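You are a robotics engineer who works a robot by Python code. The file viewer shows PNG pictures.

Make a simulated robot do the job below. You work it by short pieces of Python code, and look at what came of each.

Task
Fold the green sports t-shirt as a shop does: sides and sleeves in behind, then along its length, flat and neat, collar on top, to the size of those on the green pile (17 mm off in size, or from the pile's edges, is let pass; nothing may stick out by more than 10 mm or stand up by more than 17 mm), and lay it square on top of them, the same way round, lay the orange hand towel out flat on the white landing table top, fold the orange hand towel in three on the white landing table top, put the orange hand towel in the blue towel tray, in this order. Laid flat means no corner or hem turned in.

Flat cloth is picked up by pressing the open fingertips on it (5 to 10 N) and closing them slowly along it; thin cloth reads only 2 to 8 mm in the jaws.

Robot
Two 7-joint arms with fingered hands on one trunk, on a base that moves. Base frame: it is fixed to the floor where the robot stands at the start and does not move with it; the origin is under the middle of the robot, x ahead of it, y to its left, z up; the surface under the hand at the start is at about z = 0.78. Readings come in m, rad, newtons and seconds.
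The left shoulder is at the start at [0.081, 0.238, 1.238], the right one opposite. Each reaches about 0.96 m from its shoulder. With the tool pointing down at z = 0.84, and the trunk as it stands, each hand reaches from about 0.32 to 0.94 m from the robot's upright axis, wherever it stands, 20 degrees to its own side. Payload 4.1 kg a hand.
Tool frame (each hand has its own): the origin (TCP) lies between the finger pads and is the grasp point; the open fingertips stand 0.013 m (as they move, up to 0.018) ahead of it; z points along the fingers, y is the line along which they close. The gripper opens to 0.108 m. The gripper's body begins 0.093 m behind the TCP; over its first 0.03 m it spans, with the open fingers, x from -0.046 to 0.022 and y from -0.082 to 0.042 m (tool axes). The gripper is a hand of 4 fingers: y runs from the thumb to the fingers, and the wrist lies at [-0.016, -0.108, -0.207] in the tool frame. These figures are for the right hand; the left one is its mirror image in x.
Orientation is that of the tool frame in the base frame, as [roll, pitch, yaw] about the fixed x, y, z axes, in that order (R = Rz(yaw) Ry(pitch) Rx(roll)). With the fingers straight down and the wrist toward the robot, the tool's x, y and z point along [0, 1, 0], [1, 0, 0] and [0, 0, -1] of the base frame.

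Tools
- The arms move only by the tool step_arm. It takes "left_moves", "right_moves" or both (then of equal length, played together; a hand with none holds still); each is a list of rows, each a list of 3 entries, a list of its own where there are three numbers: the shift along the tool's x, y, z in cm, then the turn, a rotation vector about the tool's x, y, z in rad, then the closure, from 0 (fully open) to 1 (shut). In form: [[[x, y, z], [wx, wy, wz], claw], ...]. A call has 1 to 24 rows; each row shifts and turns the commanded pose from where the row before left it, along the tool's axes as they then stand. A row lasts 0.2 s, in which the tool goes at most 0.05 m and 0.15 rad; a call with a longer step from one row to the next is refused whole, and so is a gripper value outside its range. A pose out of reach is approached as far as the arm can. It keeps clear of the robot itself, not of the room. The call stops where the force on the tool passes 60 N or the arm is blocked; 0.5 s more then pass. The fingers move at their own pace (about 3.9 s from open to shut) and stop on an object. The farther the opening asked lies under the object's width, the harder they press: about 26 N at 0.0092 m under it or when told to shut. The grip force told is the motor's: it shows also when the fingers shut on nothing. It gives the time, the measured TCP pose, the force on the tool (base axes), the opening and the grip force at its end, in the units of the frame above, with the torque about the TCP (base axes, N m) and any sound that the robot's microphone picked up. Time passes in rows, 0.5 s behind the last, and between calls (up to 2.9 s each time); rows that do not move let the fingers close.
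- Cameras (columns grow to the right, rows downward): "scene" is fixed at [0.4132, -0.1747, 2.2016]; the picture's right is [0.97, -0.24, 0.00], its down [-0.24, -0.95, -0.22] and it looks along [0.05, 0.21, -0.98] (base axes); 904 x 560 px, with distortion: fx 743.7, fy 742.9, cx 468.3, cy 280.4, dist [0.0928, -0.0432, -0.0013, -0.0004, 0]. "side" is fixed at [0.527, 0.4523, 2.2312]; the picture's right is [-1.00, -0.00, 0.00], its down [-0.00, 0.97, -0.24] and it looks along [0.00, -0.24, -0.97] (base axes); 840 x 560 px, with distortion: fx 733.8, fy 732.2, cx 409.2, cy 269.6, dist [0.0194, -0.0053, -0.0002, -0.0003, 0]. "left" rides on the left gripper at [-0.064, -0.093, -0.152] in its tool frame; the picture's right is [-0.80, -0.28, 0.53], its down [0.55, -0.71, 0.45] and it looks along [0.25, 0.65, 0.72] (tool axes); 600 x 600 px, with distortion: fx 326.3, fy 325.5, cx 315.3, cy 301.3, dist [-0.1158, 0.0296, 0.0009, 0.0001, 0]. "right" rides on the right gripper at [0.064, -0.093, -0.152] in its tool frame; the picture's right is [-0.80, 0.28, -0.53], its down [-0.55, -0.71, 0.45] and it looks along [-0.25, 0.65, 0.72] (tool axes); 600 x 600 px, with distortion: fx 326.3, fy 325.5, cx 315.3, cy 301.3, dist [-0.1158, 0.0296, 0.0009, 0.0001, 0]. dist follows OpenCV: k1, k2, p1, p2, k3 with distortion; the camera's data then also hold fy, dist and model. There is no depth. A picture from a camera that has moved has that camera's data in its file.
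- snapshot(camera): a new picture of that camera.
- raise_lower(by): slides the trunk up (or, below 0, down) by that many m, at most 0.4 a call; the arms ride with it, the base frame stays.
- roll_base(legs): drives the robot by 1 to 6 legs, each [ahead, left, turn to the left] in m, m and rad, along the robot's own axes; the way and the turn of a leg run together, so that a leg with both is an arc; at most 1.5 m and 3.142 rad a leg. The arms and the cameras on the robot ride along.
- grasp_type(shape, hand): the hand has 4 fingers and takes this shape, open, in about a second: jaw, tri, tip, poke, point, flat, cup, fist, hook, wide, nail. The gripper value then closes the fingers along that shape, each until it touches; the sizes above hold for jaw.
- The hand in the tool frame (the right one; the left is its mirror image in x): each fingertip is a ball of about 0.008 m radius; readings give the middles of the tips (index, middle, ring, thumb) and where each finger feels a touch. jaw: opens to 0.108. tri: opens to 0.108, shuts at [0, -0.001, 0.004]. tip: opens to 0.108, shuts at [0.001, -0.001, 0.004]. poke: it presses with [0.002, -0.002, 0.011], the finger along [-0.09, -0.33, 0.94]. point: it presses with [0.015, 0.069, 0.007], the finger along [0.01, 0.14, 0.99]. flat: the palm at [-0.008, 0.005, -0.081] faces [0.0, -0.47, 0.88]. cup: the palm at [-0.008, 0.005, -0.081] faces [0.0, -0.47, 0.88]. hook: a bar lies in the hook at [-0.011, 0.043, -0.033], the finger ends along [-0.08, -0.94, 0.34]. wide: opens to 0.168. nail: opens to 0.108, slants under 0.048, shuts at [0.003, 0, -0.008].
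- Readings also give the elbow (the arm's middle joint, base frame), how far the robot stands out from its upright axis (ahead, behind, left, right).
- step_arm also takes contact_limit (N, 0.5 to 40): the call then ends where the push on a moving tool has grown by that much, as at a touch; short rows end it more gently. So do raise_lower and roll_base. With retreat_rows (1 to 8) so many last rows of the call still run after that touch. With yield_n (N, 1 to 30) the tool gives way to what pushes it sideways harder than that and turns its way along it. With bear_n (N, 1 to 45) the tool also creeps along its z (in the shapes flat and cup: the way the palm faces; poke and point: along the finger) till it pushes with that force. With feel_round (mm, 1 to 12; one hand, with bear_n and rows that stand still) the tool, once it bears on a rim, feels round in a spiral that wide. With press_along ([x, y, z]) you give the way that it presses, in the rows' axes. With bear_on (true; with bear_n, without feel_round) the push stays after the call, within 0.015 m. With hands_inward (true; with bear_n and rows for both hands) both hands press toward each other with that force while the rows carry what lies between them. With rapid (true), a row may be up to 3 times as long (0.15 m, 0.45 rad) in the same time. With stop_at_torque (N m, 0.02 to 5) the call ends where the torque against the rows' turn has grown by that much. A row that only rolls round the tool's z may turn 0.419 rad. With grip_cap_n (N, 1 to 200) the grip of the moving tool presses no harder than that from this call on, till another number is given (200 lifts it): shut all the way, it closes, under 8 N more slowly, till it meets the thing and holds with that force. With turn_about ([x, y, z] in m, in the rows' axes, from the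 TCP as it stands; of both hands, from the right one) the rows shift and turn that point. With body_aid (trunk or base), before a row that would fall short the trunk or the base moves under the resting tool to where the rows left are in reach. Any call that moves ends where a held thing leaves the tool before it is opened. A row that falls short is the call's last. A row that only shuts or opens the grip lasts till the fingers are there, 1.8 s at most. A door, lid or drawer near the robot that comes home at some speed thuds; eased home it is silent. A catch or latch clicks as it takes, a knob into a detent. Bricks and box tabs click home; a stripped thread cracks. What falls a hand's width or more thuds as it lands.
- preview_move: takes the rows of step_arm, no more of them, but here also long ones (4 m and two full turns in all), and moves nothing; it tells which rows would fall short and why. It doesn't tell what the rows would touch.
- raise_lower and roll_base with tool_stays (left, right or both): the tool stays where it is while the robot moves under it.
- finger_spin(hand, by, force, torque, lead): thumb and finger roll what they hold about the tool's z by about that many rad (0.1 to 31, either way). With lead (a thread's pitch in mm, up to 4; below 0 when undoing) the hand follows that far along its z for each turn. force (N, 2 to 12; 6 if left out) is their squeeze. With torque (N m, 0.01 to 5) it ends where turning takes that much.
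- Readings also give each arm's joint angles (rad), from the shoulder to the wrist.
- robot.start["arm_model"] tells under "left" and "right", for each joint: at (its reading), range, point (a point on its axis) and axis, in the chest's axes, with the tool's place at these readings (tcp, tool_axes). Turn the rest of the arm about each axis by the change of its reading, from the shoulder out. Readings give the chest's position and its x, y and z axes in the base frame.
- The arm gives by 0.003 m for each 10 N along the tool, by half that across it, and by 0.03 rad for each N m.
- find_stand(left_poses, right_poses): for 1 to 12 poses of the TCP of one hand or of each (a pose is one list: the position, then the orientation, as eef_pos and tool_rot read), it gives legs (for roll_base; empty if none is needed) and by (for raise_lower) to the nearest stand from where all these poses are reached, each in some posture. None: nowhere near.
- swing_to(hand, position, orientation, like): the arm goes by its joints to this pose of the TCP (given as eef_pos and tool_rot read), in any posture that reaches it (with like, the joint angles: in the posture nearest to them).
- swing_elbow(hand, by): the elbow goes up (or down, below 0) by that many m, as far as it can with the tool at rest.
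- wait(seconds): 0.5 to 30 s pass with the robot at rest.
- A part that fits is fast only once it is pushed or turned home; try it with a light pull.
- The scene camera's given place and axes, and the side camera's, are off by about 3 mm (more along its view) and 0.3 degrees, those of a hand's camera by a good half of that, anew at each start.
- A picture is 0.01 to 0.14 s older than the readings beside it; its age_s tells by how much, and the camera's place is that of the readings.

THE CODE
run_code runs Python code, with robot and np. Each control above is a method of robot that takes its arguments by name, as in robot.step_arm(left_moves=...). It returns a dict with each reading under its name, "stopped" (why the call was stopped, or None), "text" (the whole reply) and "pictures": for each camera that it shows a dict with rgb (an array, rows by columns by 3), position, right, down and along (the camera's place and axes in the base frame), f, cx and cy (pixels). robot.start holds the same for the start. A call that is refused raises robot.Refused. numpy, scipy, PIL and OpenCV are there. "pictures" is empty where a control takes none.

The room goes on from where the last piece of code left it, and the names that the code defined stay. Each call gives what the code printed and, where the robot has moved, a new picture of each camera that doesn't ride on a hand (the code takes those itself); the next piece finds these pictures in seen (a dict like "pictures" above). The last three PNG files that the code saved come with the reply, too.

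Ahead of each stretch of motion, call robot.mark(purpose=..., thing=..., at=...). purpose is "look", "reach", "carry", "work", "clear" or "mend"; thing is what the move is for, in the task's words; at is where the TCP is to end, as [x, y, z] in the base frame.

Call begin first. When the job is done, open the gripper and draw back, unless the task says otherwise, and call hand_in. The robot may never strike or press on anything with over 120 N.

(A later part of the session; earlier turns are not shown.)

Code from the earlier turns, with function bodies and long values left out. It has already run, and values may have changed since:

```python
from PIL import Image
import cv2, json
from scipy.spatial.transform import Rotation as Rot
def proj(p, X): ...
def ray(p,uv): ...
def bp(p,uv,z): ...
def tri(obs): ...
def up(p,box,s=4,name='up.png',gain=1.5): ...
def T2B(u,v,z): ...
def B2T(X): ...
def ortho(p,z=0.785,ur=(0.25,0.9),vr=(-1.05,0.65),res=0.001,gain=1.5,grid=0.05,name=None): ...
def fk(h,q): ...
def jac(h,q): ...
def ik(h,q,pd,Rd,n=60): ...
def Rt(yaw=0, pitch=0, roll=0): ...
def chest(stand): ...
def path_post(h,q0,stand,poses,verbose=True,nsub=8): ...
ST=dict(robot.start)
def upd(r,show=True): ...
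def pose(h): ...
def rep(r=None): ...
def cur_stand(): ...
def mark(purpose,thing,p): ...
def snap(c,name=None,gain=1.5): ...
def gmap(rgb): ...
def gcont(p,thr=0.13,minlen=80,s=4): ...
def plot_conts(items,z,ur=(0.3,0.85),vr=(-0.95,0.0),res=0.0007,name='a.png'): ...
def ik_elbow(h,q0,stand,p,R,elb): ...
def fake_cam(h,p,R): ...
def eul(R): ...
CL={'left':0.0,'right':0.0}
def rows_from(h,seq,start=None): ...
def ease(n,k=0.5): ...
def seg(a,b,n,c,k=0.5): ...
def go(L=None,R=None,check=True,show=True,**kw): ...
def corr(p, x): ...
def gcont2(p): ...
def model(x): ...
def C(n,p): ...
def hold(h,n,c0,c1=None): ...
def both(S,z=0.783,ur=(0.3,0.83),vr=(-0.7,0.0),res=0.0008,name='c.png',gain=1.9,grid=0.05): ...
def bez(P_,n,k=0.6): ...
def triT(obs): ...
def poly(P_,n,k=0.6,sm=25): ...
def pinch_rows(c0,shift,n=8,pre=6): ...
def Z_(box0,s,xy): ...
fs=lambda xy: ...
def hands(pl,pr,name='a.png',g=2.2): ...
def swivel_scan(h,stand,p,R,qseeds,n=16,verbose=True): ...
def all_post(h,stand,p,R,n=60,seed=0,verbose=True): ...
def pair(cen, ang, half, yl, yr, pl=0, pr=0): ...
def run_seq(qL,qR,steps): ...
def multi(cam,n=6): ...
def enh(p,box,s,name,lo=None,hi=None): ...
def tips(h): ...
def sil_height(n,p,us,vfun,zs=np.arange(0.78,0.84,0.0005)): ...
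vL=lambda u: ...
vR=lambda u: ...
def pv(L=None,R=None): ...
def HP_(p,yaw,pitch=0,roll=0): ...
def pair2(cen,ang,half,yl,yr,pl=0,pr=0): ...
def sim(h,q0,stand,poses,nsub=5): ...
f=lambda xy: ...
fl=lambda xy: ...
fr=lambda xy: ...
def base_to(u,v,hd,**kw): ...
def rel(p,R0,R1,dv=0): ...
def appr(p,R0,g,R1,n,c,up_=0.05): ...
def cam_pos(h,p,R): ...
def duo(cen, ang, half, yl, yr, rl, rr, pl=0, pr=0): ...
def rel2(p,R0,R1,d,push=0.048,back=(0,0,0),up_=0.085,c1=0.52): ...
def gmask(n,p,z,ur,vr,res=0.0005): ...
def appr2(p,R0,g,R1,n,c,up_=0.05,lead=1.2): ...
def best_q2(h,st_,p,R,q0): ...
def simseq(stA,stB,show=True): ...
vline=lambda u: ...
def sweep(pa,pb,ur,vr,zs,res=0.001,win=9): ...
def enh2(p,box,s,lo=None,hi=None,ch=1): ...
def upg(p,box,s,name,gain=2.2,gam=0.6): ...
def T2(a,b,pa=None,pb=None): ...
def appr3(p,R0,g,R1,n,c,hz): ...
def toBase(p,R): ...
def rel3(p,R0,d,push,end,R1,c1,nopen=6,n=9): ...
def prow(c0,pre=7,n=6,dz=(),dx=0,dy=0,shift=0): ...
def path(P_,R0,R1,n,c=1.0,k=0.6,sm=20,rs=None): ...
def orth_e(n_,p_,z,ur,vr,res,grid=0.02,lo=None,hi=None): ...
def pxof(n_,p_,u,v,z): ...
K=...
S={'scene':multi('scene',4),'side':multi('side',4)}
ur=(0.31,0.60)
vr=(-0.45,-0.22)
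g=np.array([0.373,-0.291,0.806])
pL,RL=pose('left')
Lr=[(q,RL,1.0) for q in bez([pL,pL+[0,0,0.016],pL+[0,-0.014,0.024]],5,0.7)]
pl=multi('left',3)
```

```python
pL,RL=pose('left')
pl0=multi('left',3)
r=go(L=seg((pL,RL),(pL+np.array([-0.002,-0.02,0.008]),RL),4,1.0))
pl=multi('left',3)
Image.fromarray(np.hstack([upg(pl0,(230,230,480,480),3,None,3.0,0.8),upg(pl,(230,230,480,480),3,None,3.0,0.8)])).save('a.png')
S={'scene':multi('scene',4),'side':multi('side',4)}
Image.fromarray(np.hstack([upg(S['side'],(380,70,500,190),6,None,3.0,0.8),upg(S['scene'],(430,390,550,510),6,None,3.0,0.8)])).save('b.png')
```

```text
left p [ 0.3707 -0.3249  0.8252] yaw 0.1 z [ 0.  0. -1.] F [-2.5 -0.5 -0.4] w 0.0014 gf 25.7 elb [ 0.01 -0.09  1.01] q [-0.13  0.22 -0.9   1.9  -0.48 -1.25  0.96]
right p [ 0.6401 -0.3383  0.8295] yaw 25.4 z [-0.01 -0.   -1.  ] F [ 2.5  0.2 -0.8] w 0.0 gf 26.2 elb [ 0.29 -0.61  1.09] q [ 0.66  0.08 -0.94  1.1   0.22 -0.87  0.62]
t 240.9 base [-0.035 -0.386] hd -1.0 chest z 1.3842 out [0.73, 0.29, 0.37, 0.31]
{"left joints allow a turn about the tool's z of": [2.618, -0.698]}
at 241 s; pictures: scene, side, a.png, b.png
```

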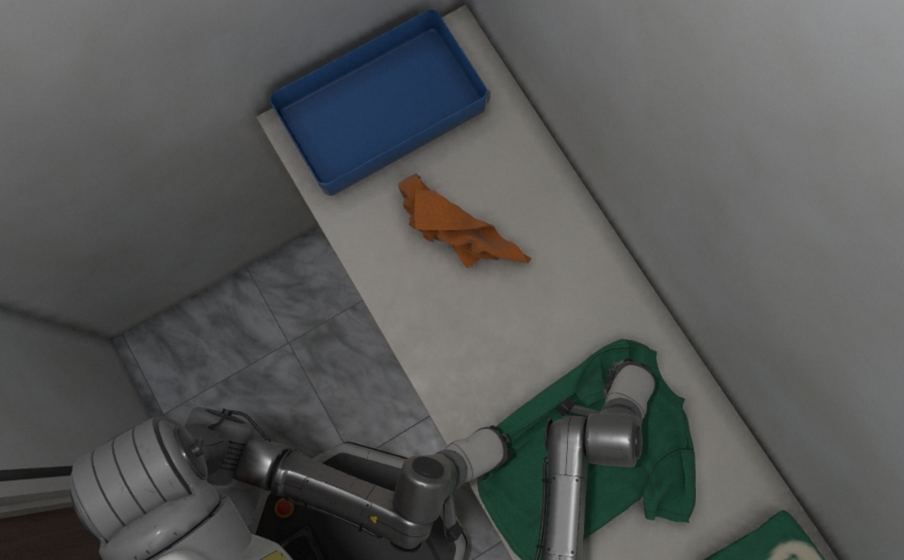

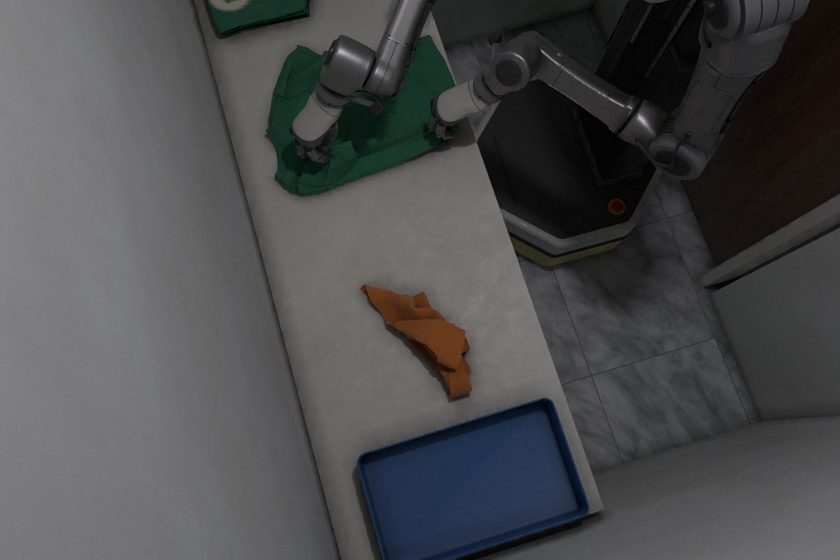

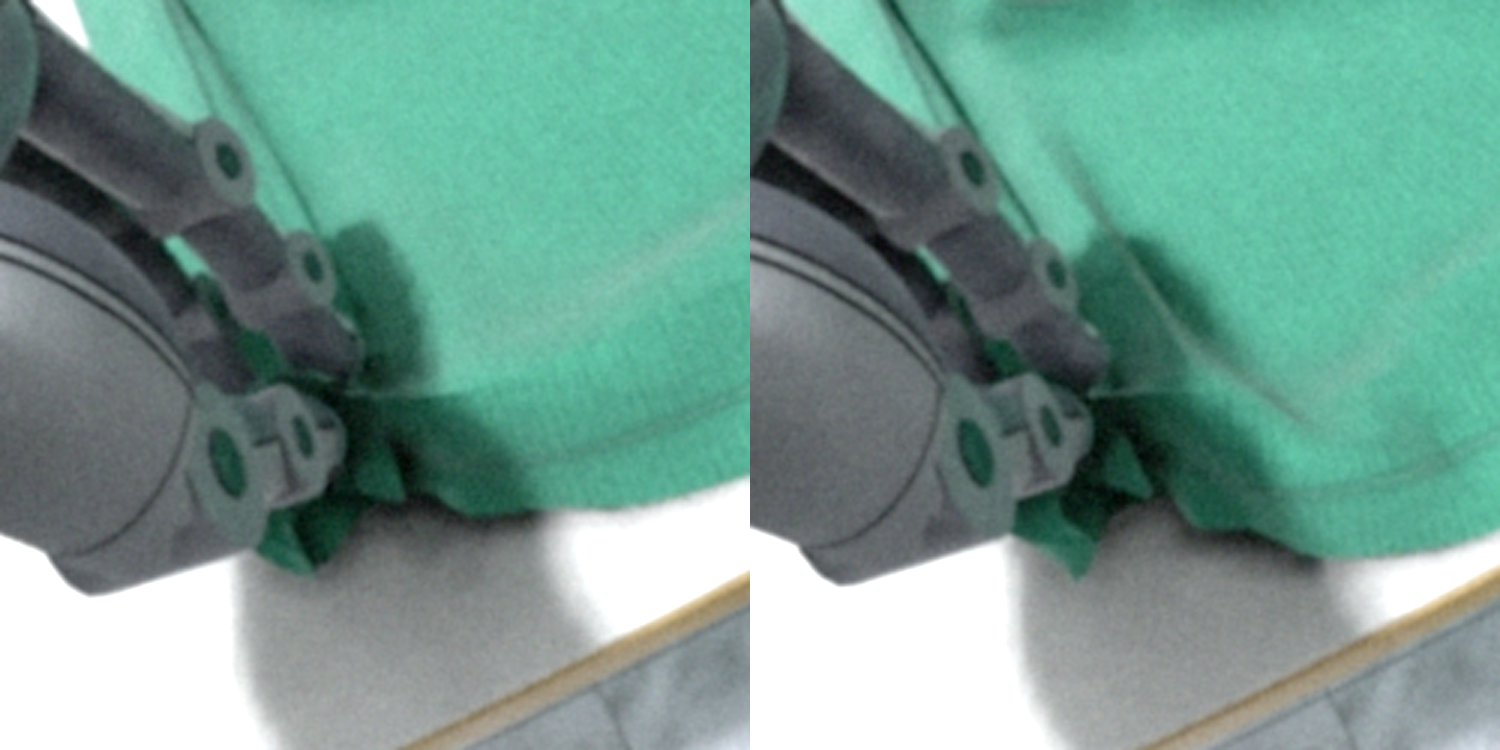

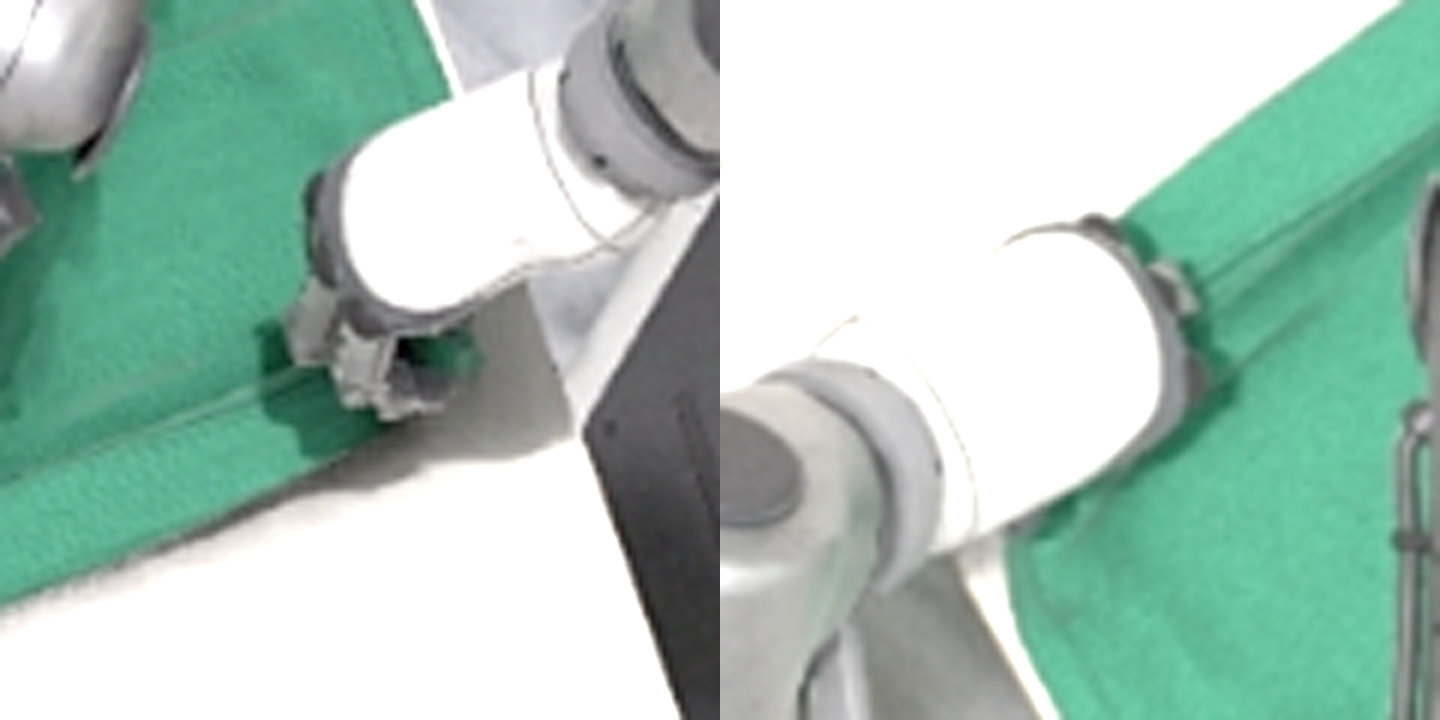

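```python
pL,RL=pose('left'); pR,RR=pose('right')
K=[((0.372,-0.313,0.821),1),((0.374,-0.297,0.813),1),((0.376,-0.284,0.804),1),((0.376,-0.280,0.8005),1),((0.375,-0.280,0.800),0.92),((0.373,-0.280,0.800),0.85),((0.371,-0.280,0.8005),0.79),((0.369,-0.280,0.802),0.73),((0.368,-0.281,0.808),0.70),((0.368,-0.288,0.82),0.70),((0.369,-0.302,0.83),0.72),((0.370,-0.32,0.833),0.76),((0.371,-0.333,0.83),0.80),((0.371,-0.338,0.826),0.82)]
Lr=[(np.array(p),Rt(0),c) for p,c in K]
Rr=[(pR,RR,1.0)]*5+path([pR,(0.632,-0.315,0.875),(0.625,-0.27,0.895),(0.62,-0.225,0.875)],RR,Rt(30),9)
mark('mend','green sports t-shirt',Lr[-1][0])
r=go(L=Lr,R=Rr)
pl=multi('left',3); pr=multi('right',3); hands(pl,pr,'a.png',2.2)
```

```text
left p [ 0.3711 -0.3375  0.8255] yaw -0.4 z [-0. -0. -1.] F [-2.7 -2.6  1.4] w 0.0189 gf 0.1 elb [ 0.02 -0.09  1.  ] q [-0.09  0.22 -0.94  1.88 -0.47 -1.28  1.  ]
right p [ 0.6197 -0.2245  0.8749] yaw 29.9 z [-0. -0. -1.] F [-0.2 -0.1 -0.6] w 0.0 gf 25.8 elb [ 0.31 -0.55  1.12] q [ 0.82 -0.04 -1.1   1.04  0.28 -0.92  0.76]
t 244.8 base [-0.035 -0.386] hd -1.0 chest z 1.3843 out [0.71, 0.29, 0.37, 0.31]
{"left joints allow a turn about the tool's z of": [1.571, -0.698], "right joints allow a turn about the tool's z of": [0.524, -0.873]}
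at 245 s; pictures: scene, side, a.png
```

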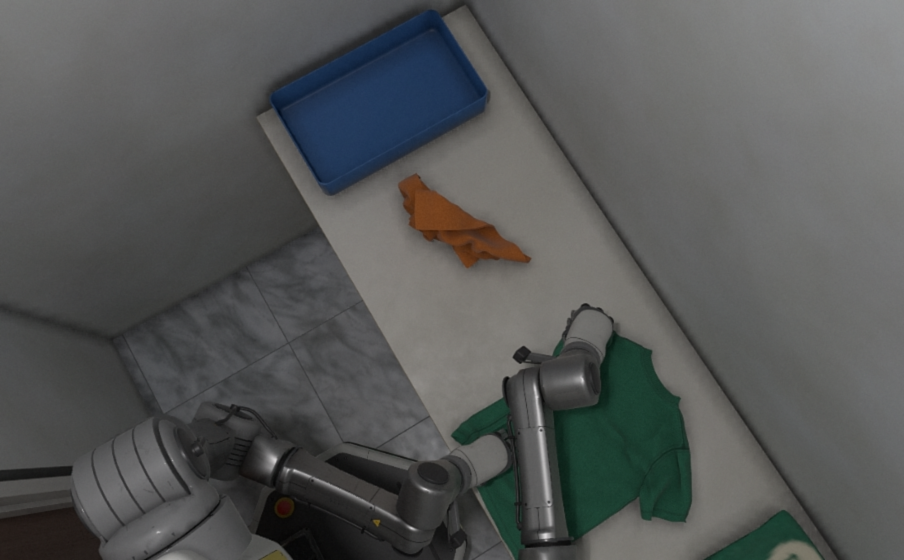

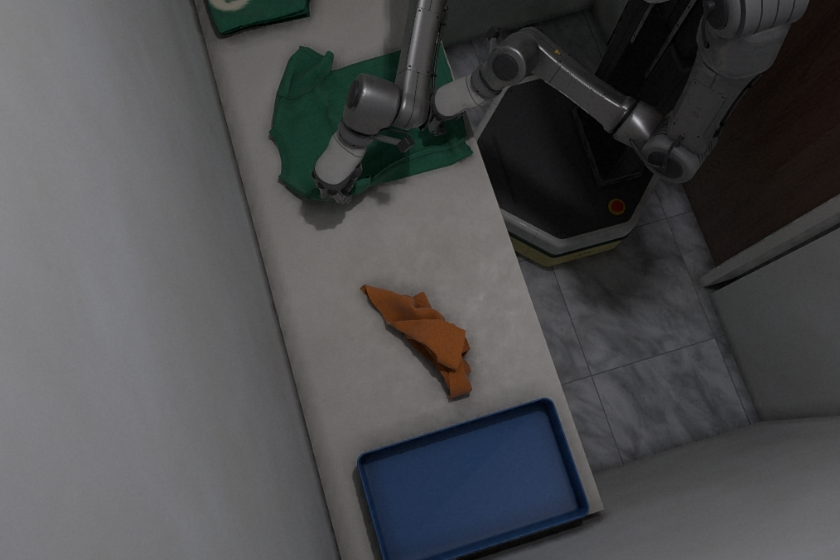

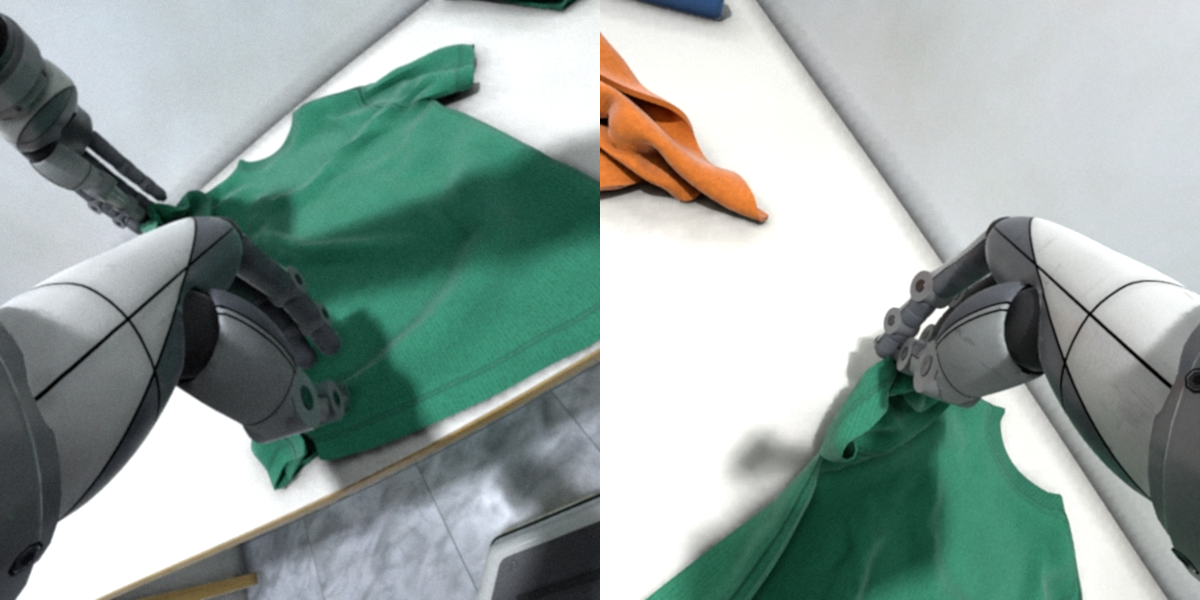

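```python
rep()
```

```text
left p [ 0.3711 -0.3375  0.8255] yaw -0.4 z [-0. -0. -1.] F [-2.7 -2.6  1.4] w 0.0189 gf 0.1 elb [ 0.02 -0.09  1.  ] q [-0.09  0.22 -0.94  1.88 -0.47 -1.28  1.  ]
right p [ 0.6197 -0.2245  0.8749] yaw 29.9 z [-0. -0. -1.] F [-0.2 -0.1 -0.6] w 0.0 gf 25.8 elb [ 0.31 -0.55  1.12] q [ 0.82 -0.04 -1.1   1.04  0.28 -0.92  0.76]
t 244.8 base [-0.035 -0.386] hd -1.0 chest z 1.3843 out [0.71, 0.29, 0.37, 0.31]
at 245 s; pictures: none, as the robot has not moved
```

```python
S={n:multi(n,6) for n in('scene','side')}
pl=multi('left',4); pr=multi('right',4)
Image.fromarray(np.hstack([orth_e(n,S[n],0.783,(0.28,0.82),(-0.66,-0.12),0.0007) for n in('scene','side')])).save('c.png')
hands(pl,pr)
```

```text
at 245 s; pictures: c.png, a.png
```

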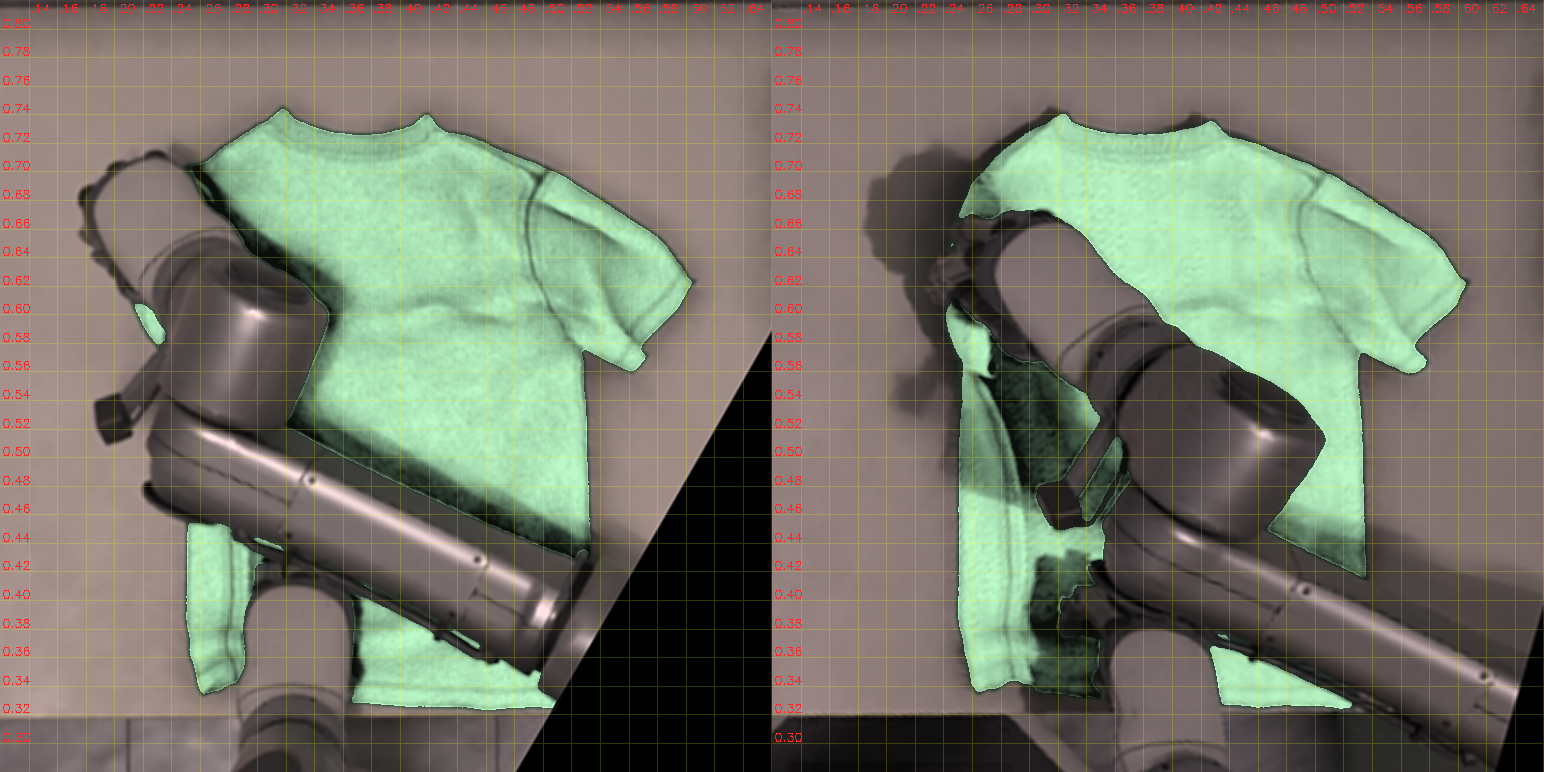

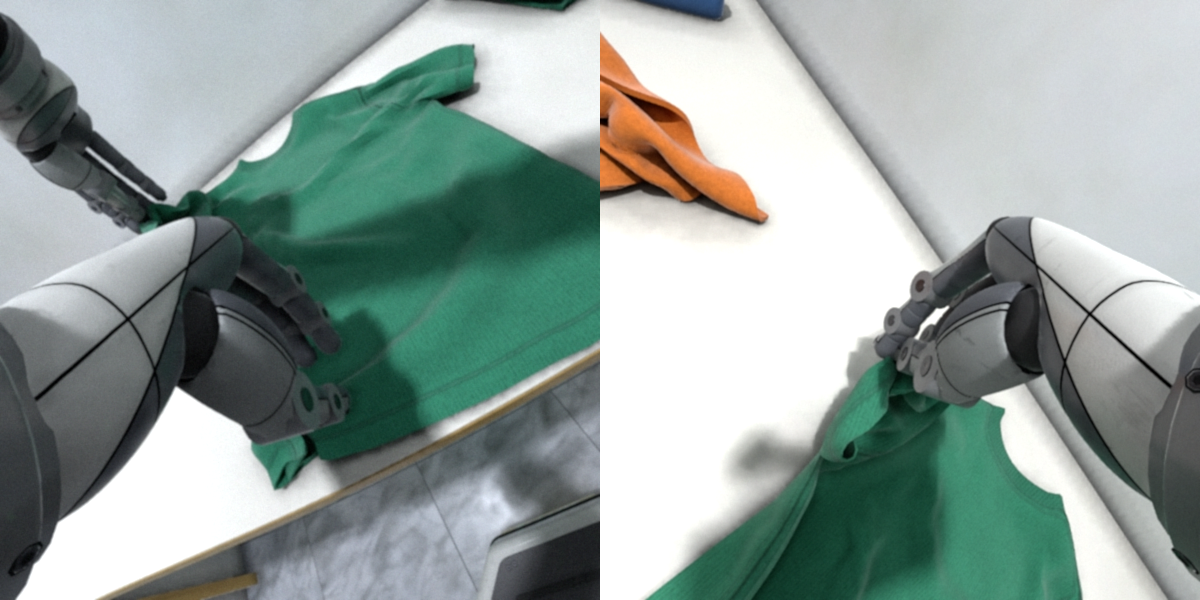

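```python
a=upg(pl,(220,340,400,520),5,None,gain=2.2,gam=0.6)
b=np.hstack([orth_e(n,S[n],0.787,(0.31,0.49),(-0.36,-0.22),0.0002,grid=0.01) for n in('scene','side')])
Image.fromarray(a).save('a.png'); Image.fromarray(b).save('b.png')
print(tips('left'))
print(ST['left_fingertips'])
```

```text
[[ 0.38589083 -0.34541257  0.82120767]
 [ 0.38750605 -0.32782168  0.82143488]
 [ 0.38852352 -0.31071329  0.82506501]
 [ 0.35674852 -0.33691503  0.82302096]]
[[-0.0078, 0.0148, 0.0043], [0.0098, 0.0163, 0.004], [0.0269, 0.0172, 0.0003], [0.0005, -0.0144, 0.0025]]
at 245 s; pictures: a.png, b.png
```

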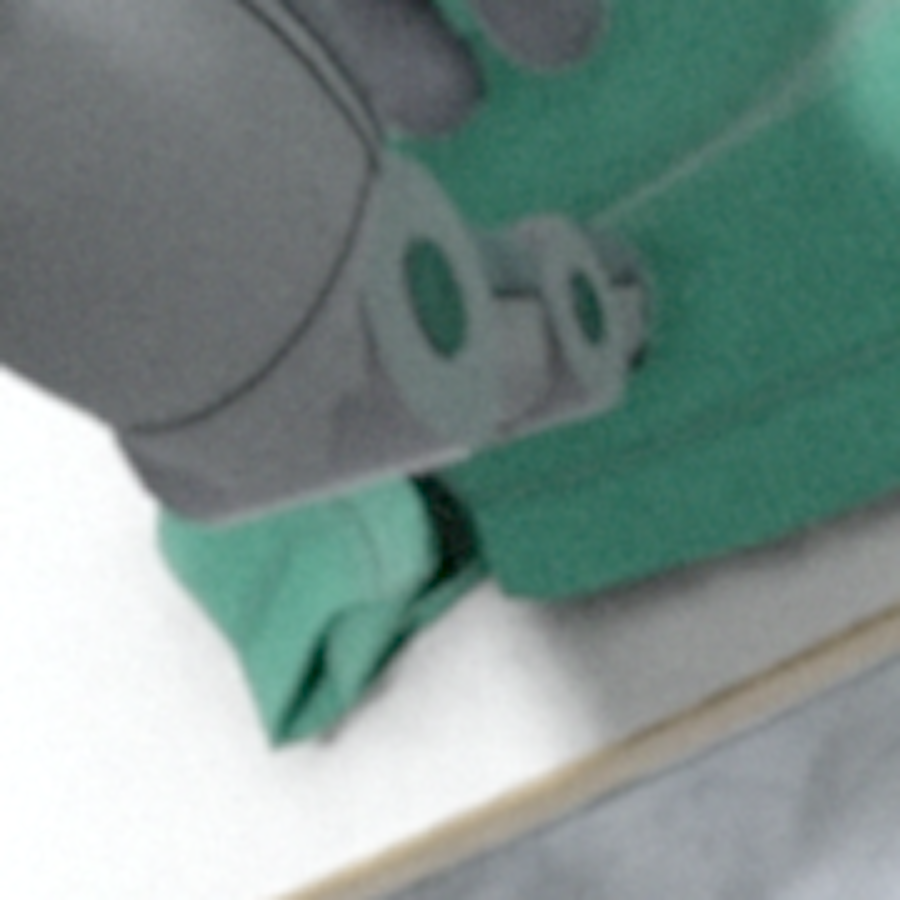

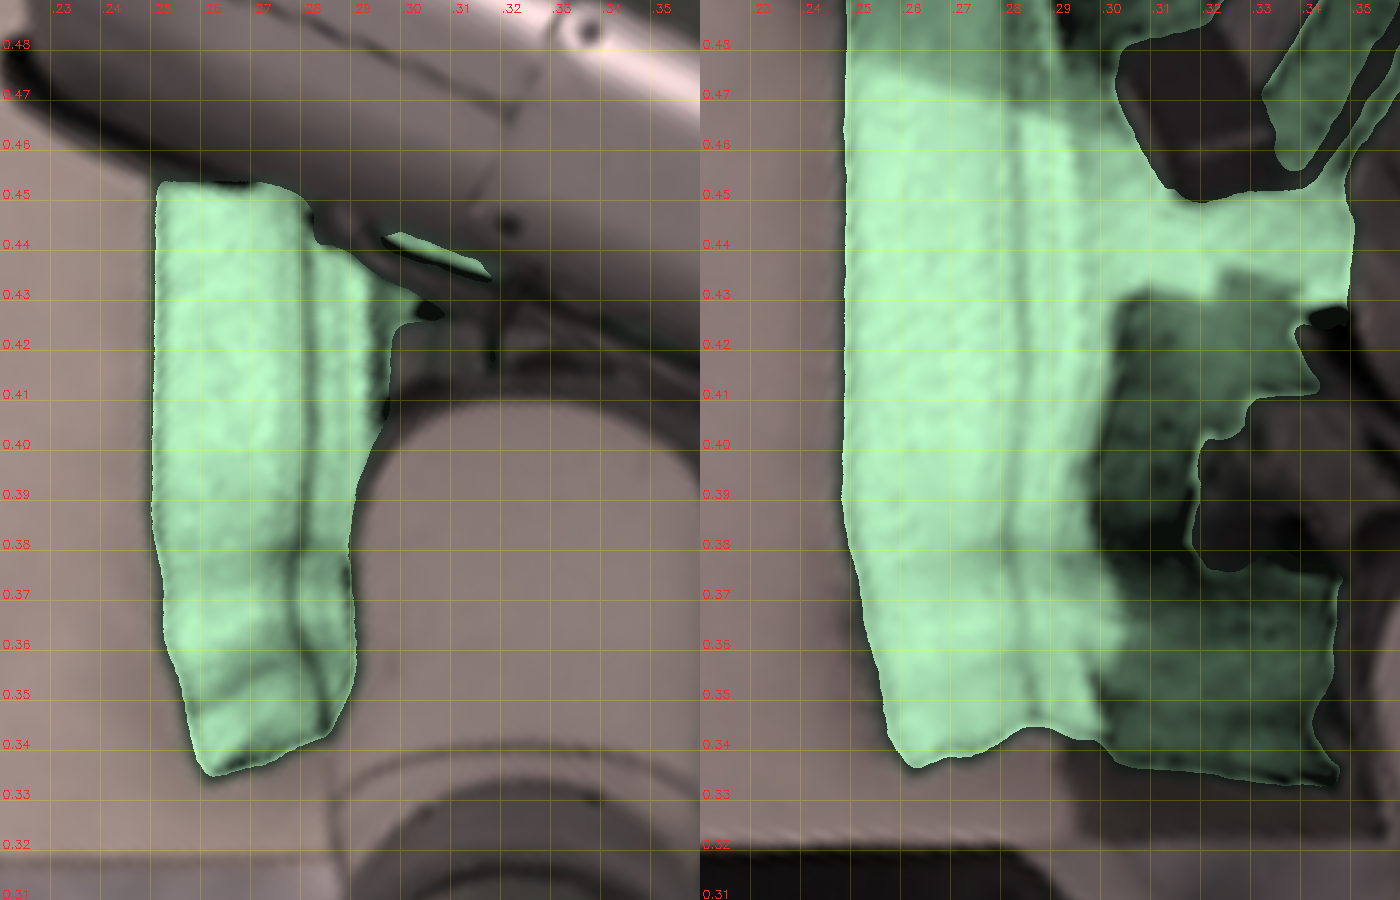

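```python
p,R=pose('left')
pts=[p,[0.370,-0.340,0.803],[0.369,-0.333,0.7968],[0.369,-0.30,0.7968],[0.368,-0.26,0.7968],[0.367,-0.235,0.7975]]
rows=path(pts,R,Rt(0,0,0),12,c=0.82,k=0.4,sm=6)
for r_ in rows: print(np.round(r_[0],4))
mark('mend','green sports t-shirt',rows[-1][0])
r=go(L=rows)
S={n:multi(n,4) for n in('scene','side')}
pl=multi('left',3); pr=multi('right',3)
Image.fromarray(np.hstack([orth_e(n,S[n],0.783,(0.28,0.82),(-0.60,-0.12),0.0007) for n in('scene','side')])).save('c.png')
hands(pl,pr)
```

```text
[ 0.3708 -0.3383  0.8182]
[ 0.3703 -0.3393  0.8092]
[ 0.3695 -0.3365  0.7999]
[ 0.369  -0.3257  0.7968]
[ 0.369  -0.3129  0.7968]
[ 0.369  -0.2998  0.7968]
[ 0.3687 -0.2866  0.7968]
[ 0.3683 -0.2738  0.7968]
[ 0.368  -0.262   0.7968]
[ 0.3677 -0.2514  0.797 ]
[ 0.3673 -0.2424  0.7973]
[ 0.367  -0.235   0.7975]
left p [ 0.366  -0.235   0.7979] yaw 0.1 z [-0.  0. -1.] F [ 0.1 -1.8  0.1] w 0.0192 gf 0.1 elb [-0.   -0.01  1.03] q [-0.16  0.43 -0.84  1.92 -0.38 -1.11  1.02]
right p [ 0.6197 -0.2243  0.8748] yaw 29.9 z [-0. -0. -1.] F [-0.3 -0.1 -0.7] w 0.0 gf 26.1 elb [ 0.31 -0.55  1.12] q [ 0.82 -0.04 -1.1   1.05  0.28 -0.92  0.76]
t 248.0 base [-0.035 -0.386] hd -1.0 chest z 1.3843 out [0.71, 0.29, 0.46, 0.31]
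{"left joints allow a turn about the tool's z of": [2.094, -1.222]}
at 248 s; pictures: scene, side, c.png, a.png
```

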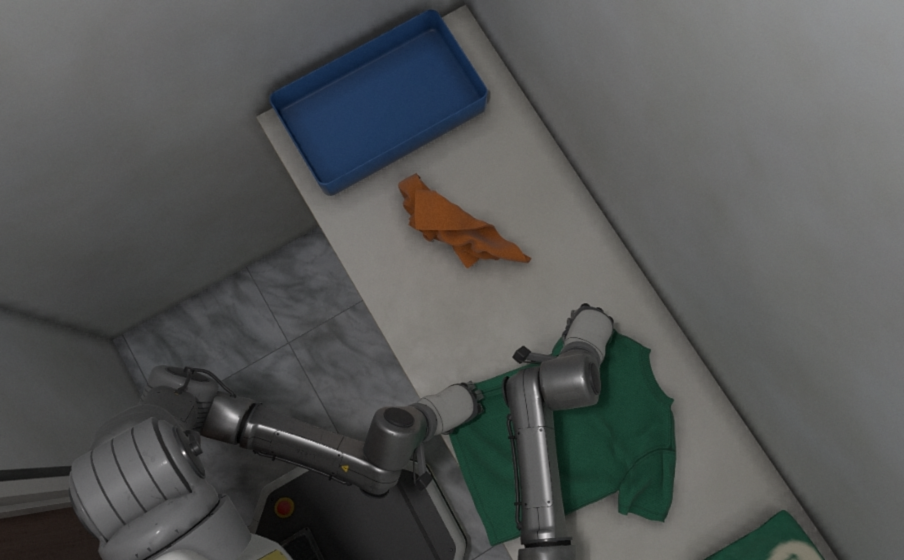

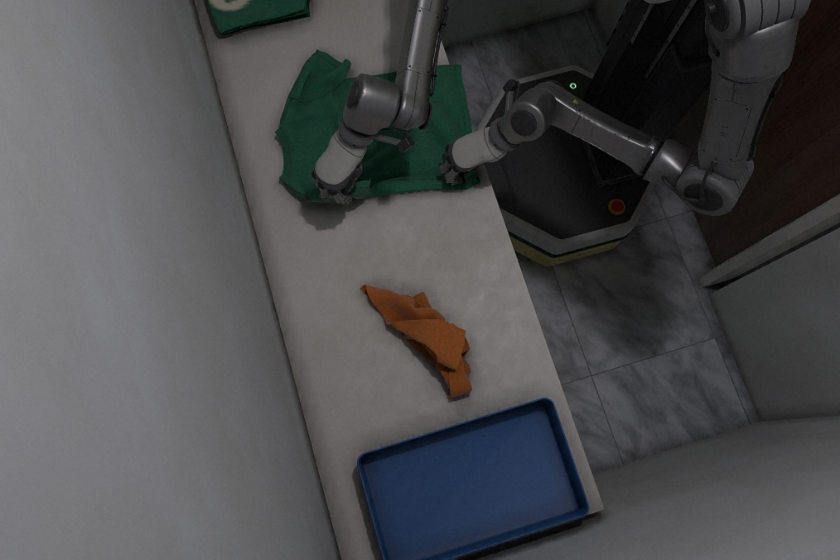

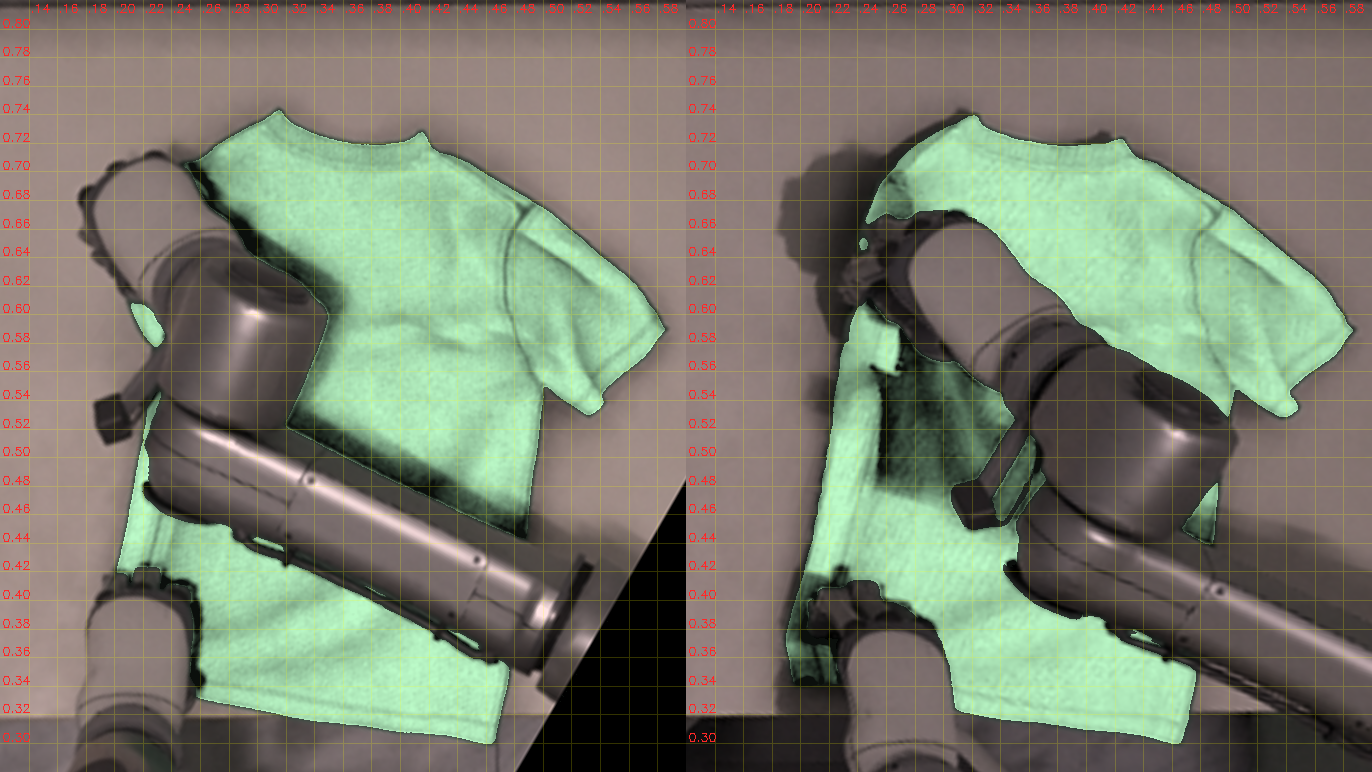

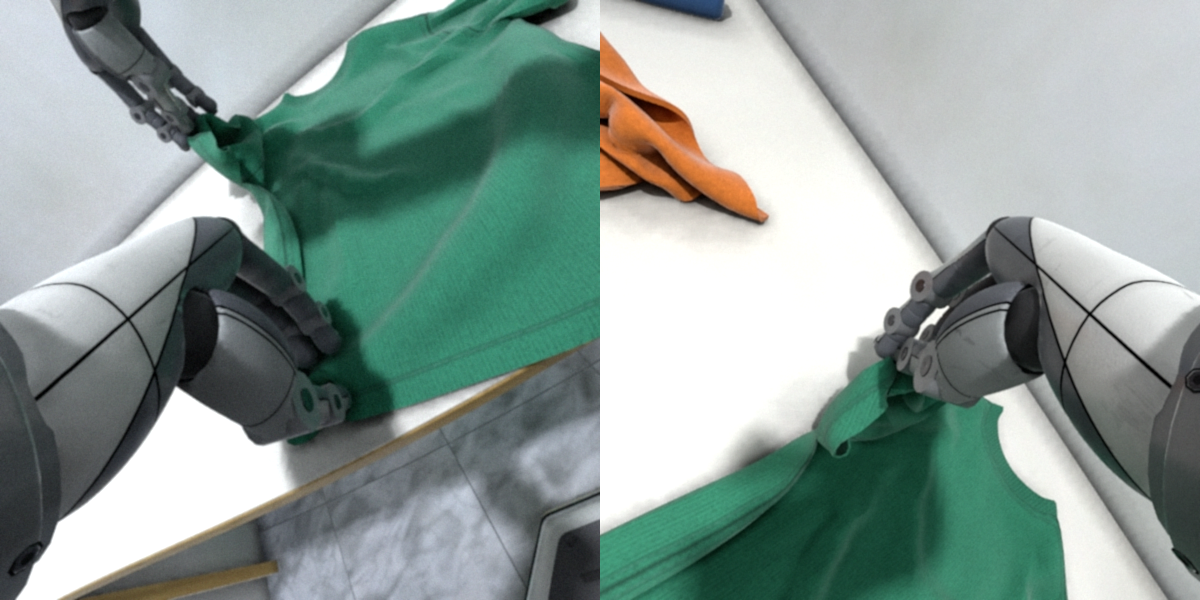

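```python
rep()
S={n:multi(n,8) for n in('scene','side')}
pl=multi('left',4); pr=multi('right',4)
a=np.hstack([upg(pl,(200,140,400,480),3,None,gain=2.2,gam=0.6),upg(pr,(0,300,340,600),3,None,gain=2.2,gam=0.6)[:900].repeat(1,0) if False else cv2.resize(upg(pr,(0,300,340,600),3,None,gain=2.2,gam=0.6),(1156,1020))])
b=np.hstack([orth_e(n,S[n],0.789,(0.30,0.56),(-0.32,-0.16),0.00026,grid=0.01) for n in('scene','side')])
Image.fromarray(a).save('a.png'); Image.fromarray(b).save('b.png')
print(tips('left')); print({k:v for k,v in ST.items() if 'touch' in k})
```

```text
left p [ 0.366  -0.235   0.7979] yaw 0.1 z [-0.  0. -1.] F [ 0.1 -1.8  0.1] w 0.0192 gf 0.1 elb [-0.   -0.01  1.03] q [-0.16  0.43 -0.84  1.92 -0.38 -1.11  1.02]
right p [ 0.6197 -0.2243  0.8748] yaw 29.9 z [-0. -0. -1.] F [-0.3 -0.1 -0.7] w 0.0 gf 26.1 elb [ 0.31 -0.55  1.12] q [ 0.82 -0.04 -1.1   1.05  0.28 -0.92  0.76]
t 248.0 base [-0.035 -0.386] hd -1.0 chest z 1.3843 out [0.71, 0.29, 0.46, 0.31]
[[ 0.38323935 -0.2432282   0.7932764 ]
 [ 0.38421377 -0.22562897  0.79441119]
 [ 0.38318906 -0.2080369   0.79764679]
 [ 0.34832641 -0.23428147  0.79410862]]
{'right_touch': [[0.0097, 0.0122, 0.0132], [-0.0144, 0.0101, 0.0118], None, None]}
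at 248 s; pictures: a.png, b.png
```

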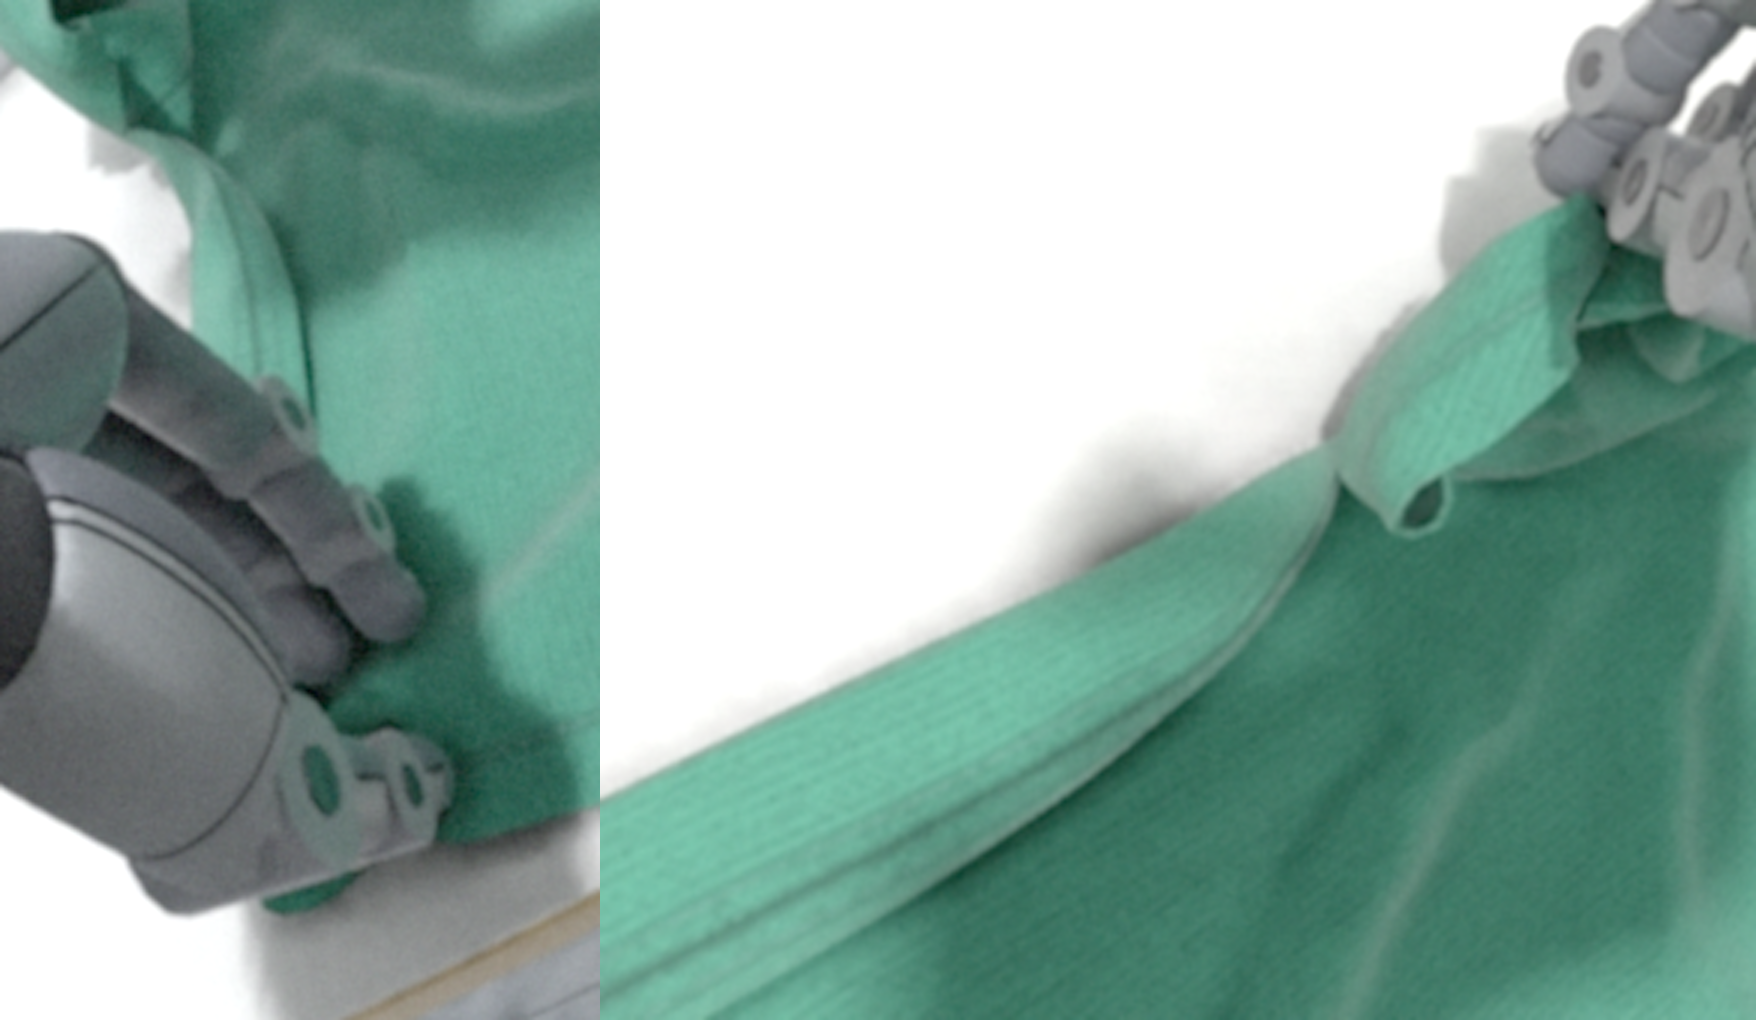

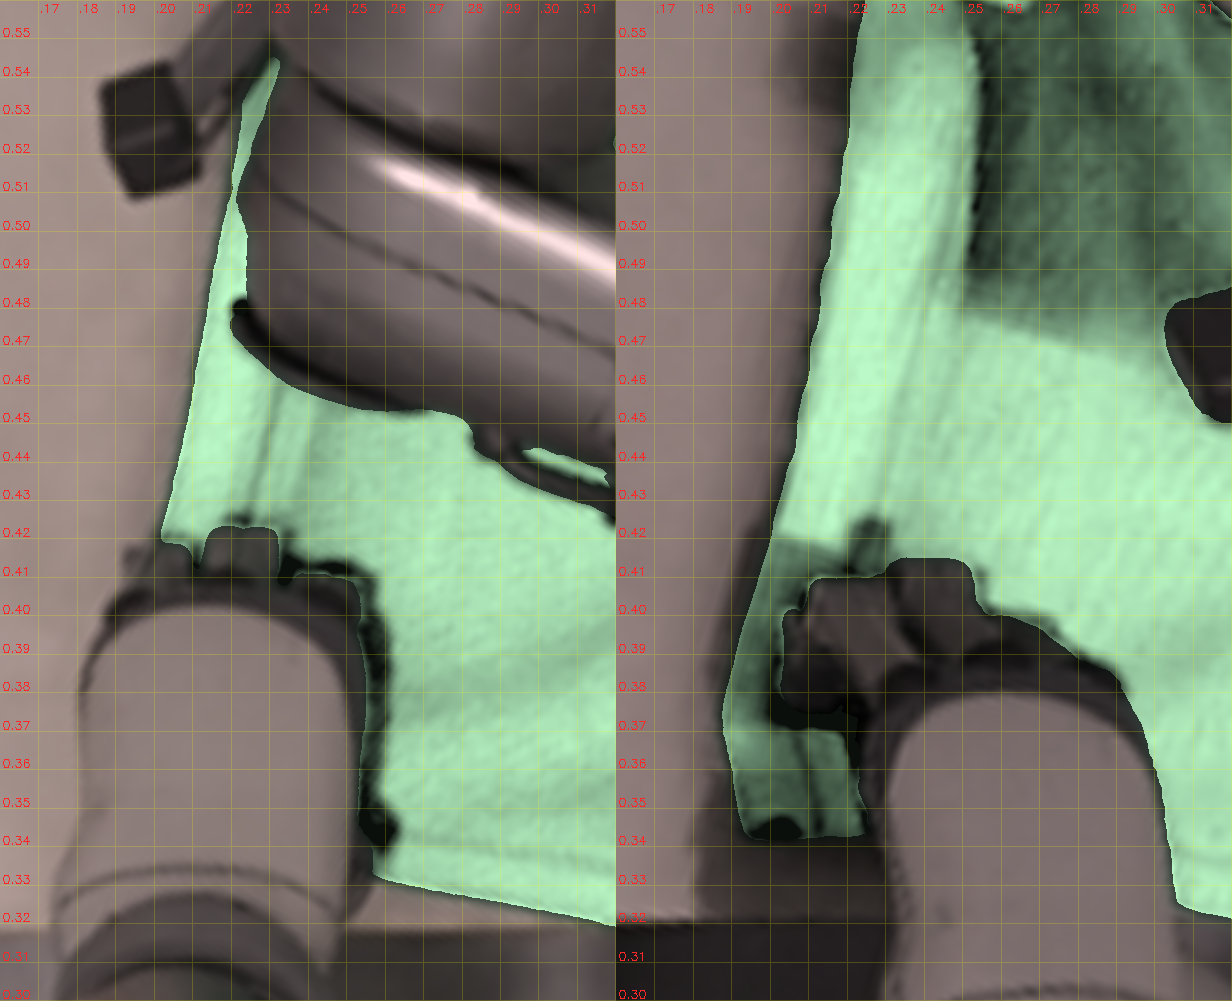

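```python
p,R=pose('left')
R1=Rt(-96,0,0)
g=np.array([0.363,-0.252,0.797])
n=15
pts=bez([p,p+[0,-0.006,0.034],g+[0,-0.004,0.034],g],n,0.2)
rv=Rot.from_matrix(R.T@R1).as_rotvec()
ss=np.array([0,0.03,0.10,0.185,0.27,0.355,0.44,0.525,0.61,0.695,0.78,0.865,0.945,1,1])
rows=[(q,R@Rot.from_rotvec(rv*s).as_matrix(),0.82+0.08*min(1,s*2)) for q,s in zip(pts,ss)]
print(np.round([r_[0] for r_ in rows],3))
mark('mend','green sports t-shirt',g)
r=go(L=rows)
print(tips('left'))
S={n:multi(n,4) for n in('scene','side')}
pl=multi('left',3); pr=multi('right',3)
Image.fromarray(np.hstack([orth_e(n,S[n],0.789,(0.30,0.56),(-0.36,-0.12),0.0003,grid=0.01) for n in('scene','side')])).save('b.png')
hands(pl,pr)
```

```text
[[ 0.366 -0.236  0.801]
 [ 0.366 -0.236  0.804]
 [ 0.366 -0.237  0.808]
 [ 0.366 -0.238  0.812]
 [ 0.366 -0.24   0.815]
 [ 0.365 -0.242  0.819]
 [ 0.365 -0.245  0.822]
 [ 0.364 -0.249  0.822]
 [ 0.364 -0.251  0.819]
 [ 0.363 -0.252  0.815]
 [ 0.363 -0.253  0.811]
 [ 0.363 -0.253  0.807]
 [ 0.363 -0.253  0.804]
 [ 0.363 -0.252  0.8  ]
 [ 0.363 -0.252  0.797]]
left p [ 0.3639 -0.2519  0.7968] yaw -96.0 z [ 0.  0. -1.] F [-1.7 -0.5 -1.3] w 0.0119 gf 0.0 elb [0.3  0.1  1.23] q [ 0.84  0.9  -1.81  1.93  0.94 -0.31 -0.29]
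right p [ 0.6197 -0.2243  0.8746] yaw 29.9 z [-0. -0. -1.] F [-0.3 -0.2 -0.8] w 0.0 gf 26.3 elb [ 0.31 -0.55  1.12] q [ 0.81 -0.03 -1.1   1.06  0.28 -0.93  0.76]
t 251.7 base [-0.035 -0.386] hd -1.0 chest z 1.3839 out [0.71, 0.29, 0.57, 0.31]
{"left joints allow a turn about the tool's z of": [0.175, -2.618]}
[[ 0.35340802 -0.26482902  0.79265952]
 [ 0.37241414 -0.26481524  0.7924005 ]
 [ 0.38914359 -0.26819     0.79713194]
 [ 0.36587028 -0.23808638  0.79342315]]
at 252 s; pictures: scene, side, b.png, a.png
```

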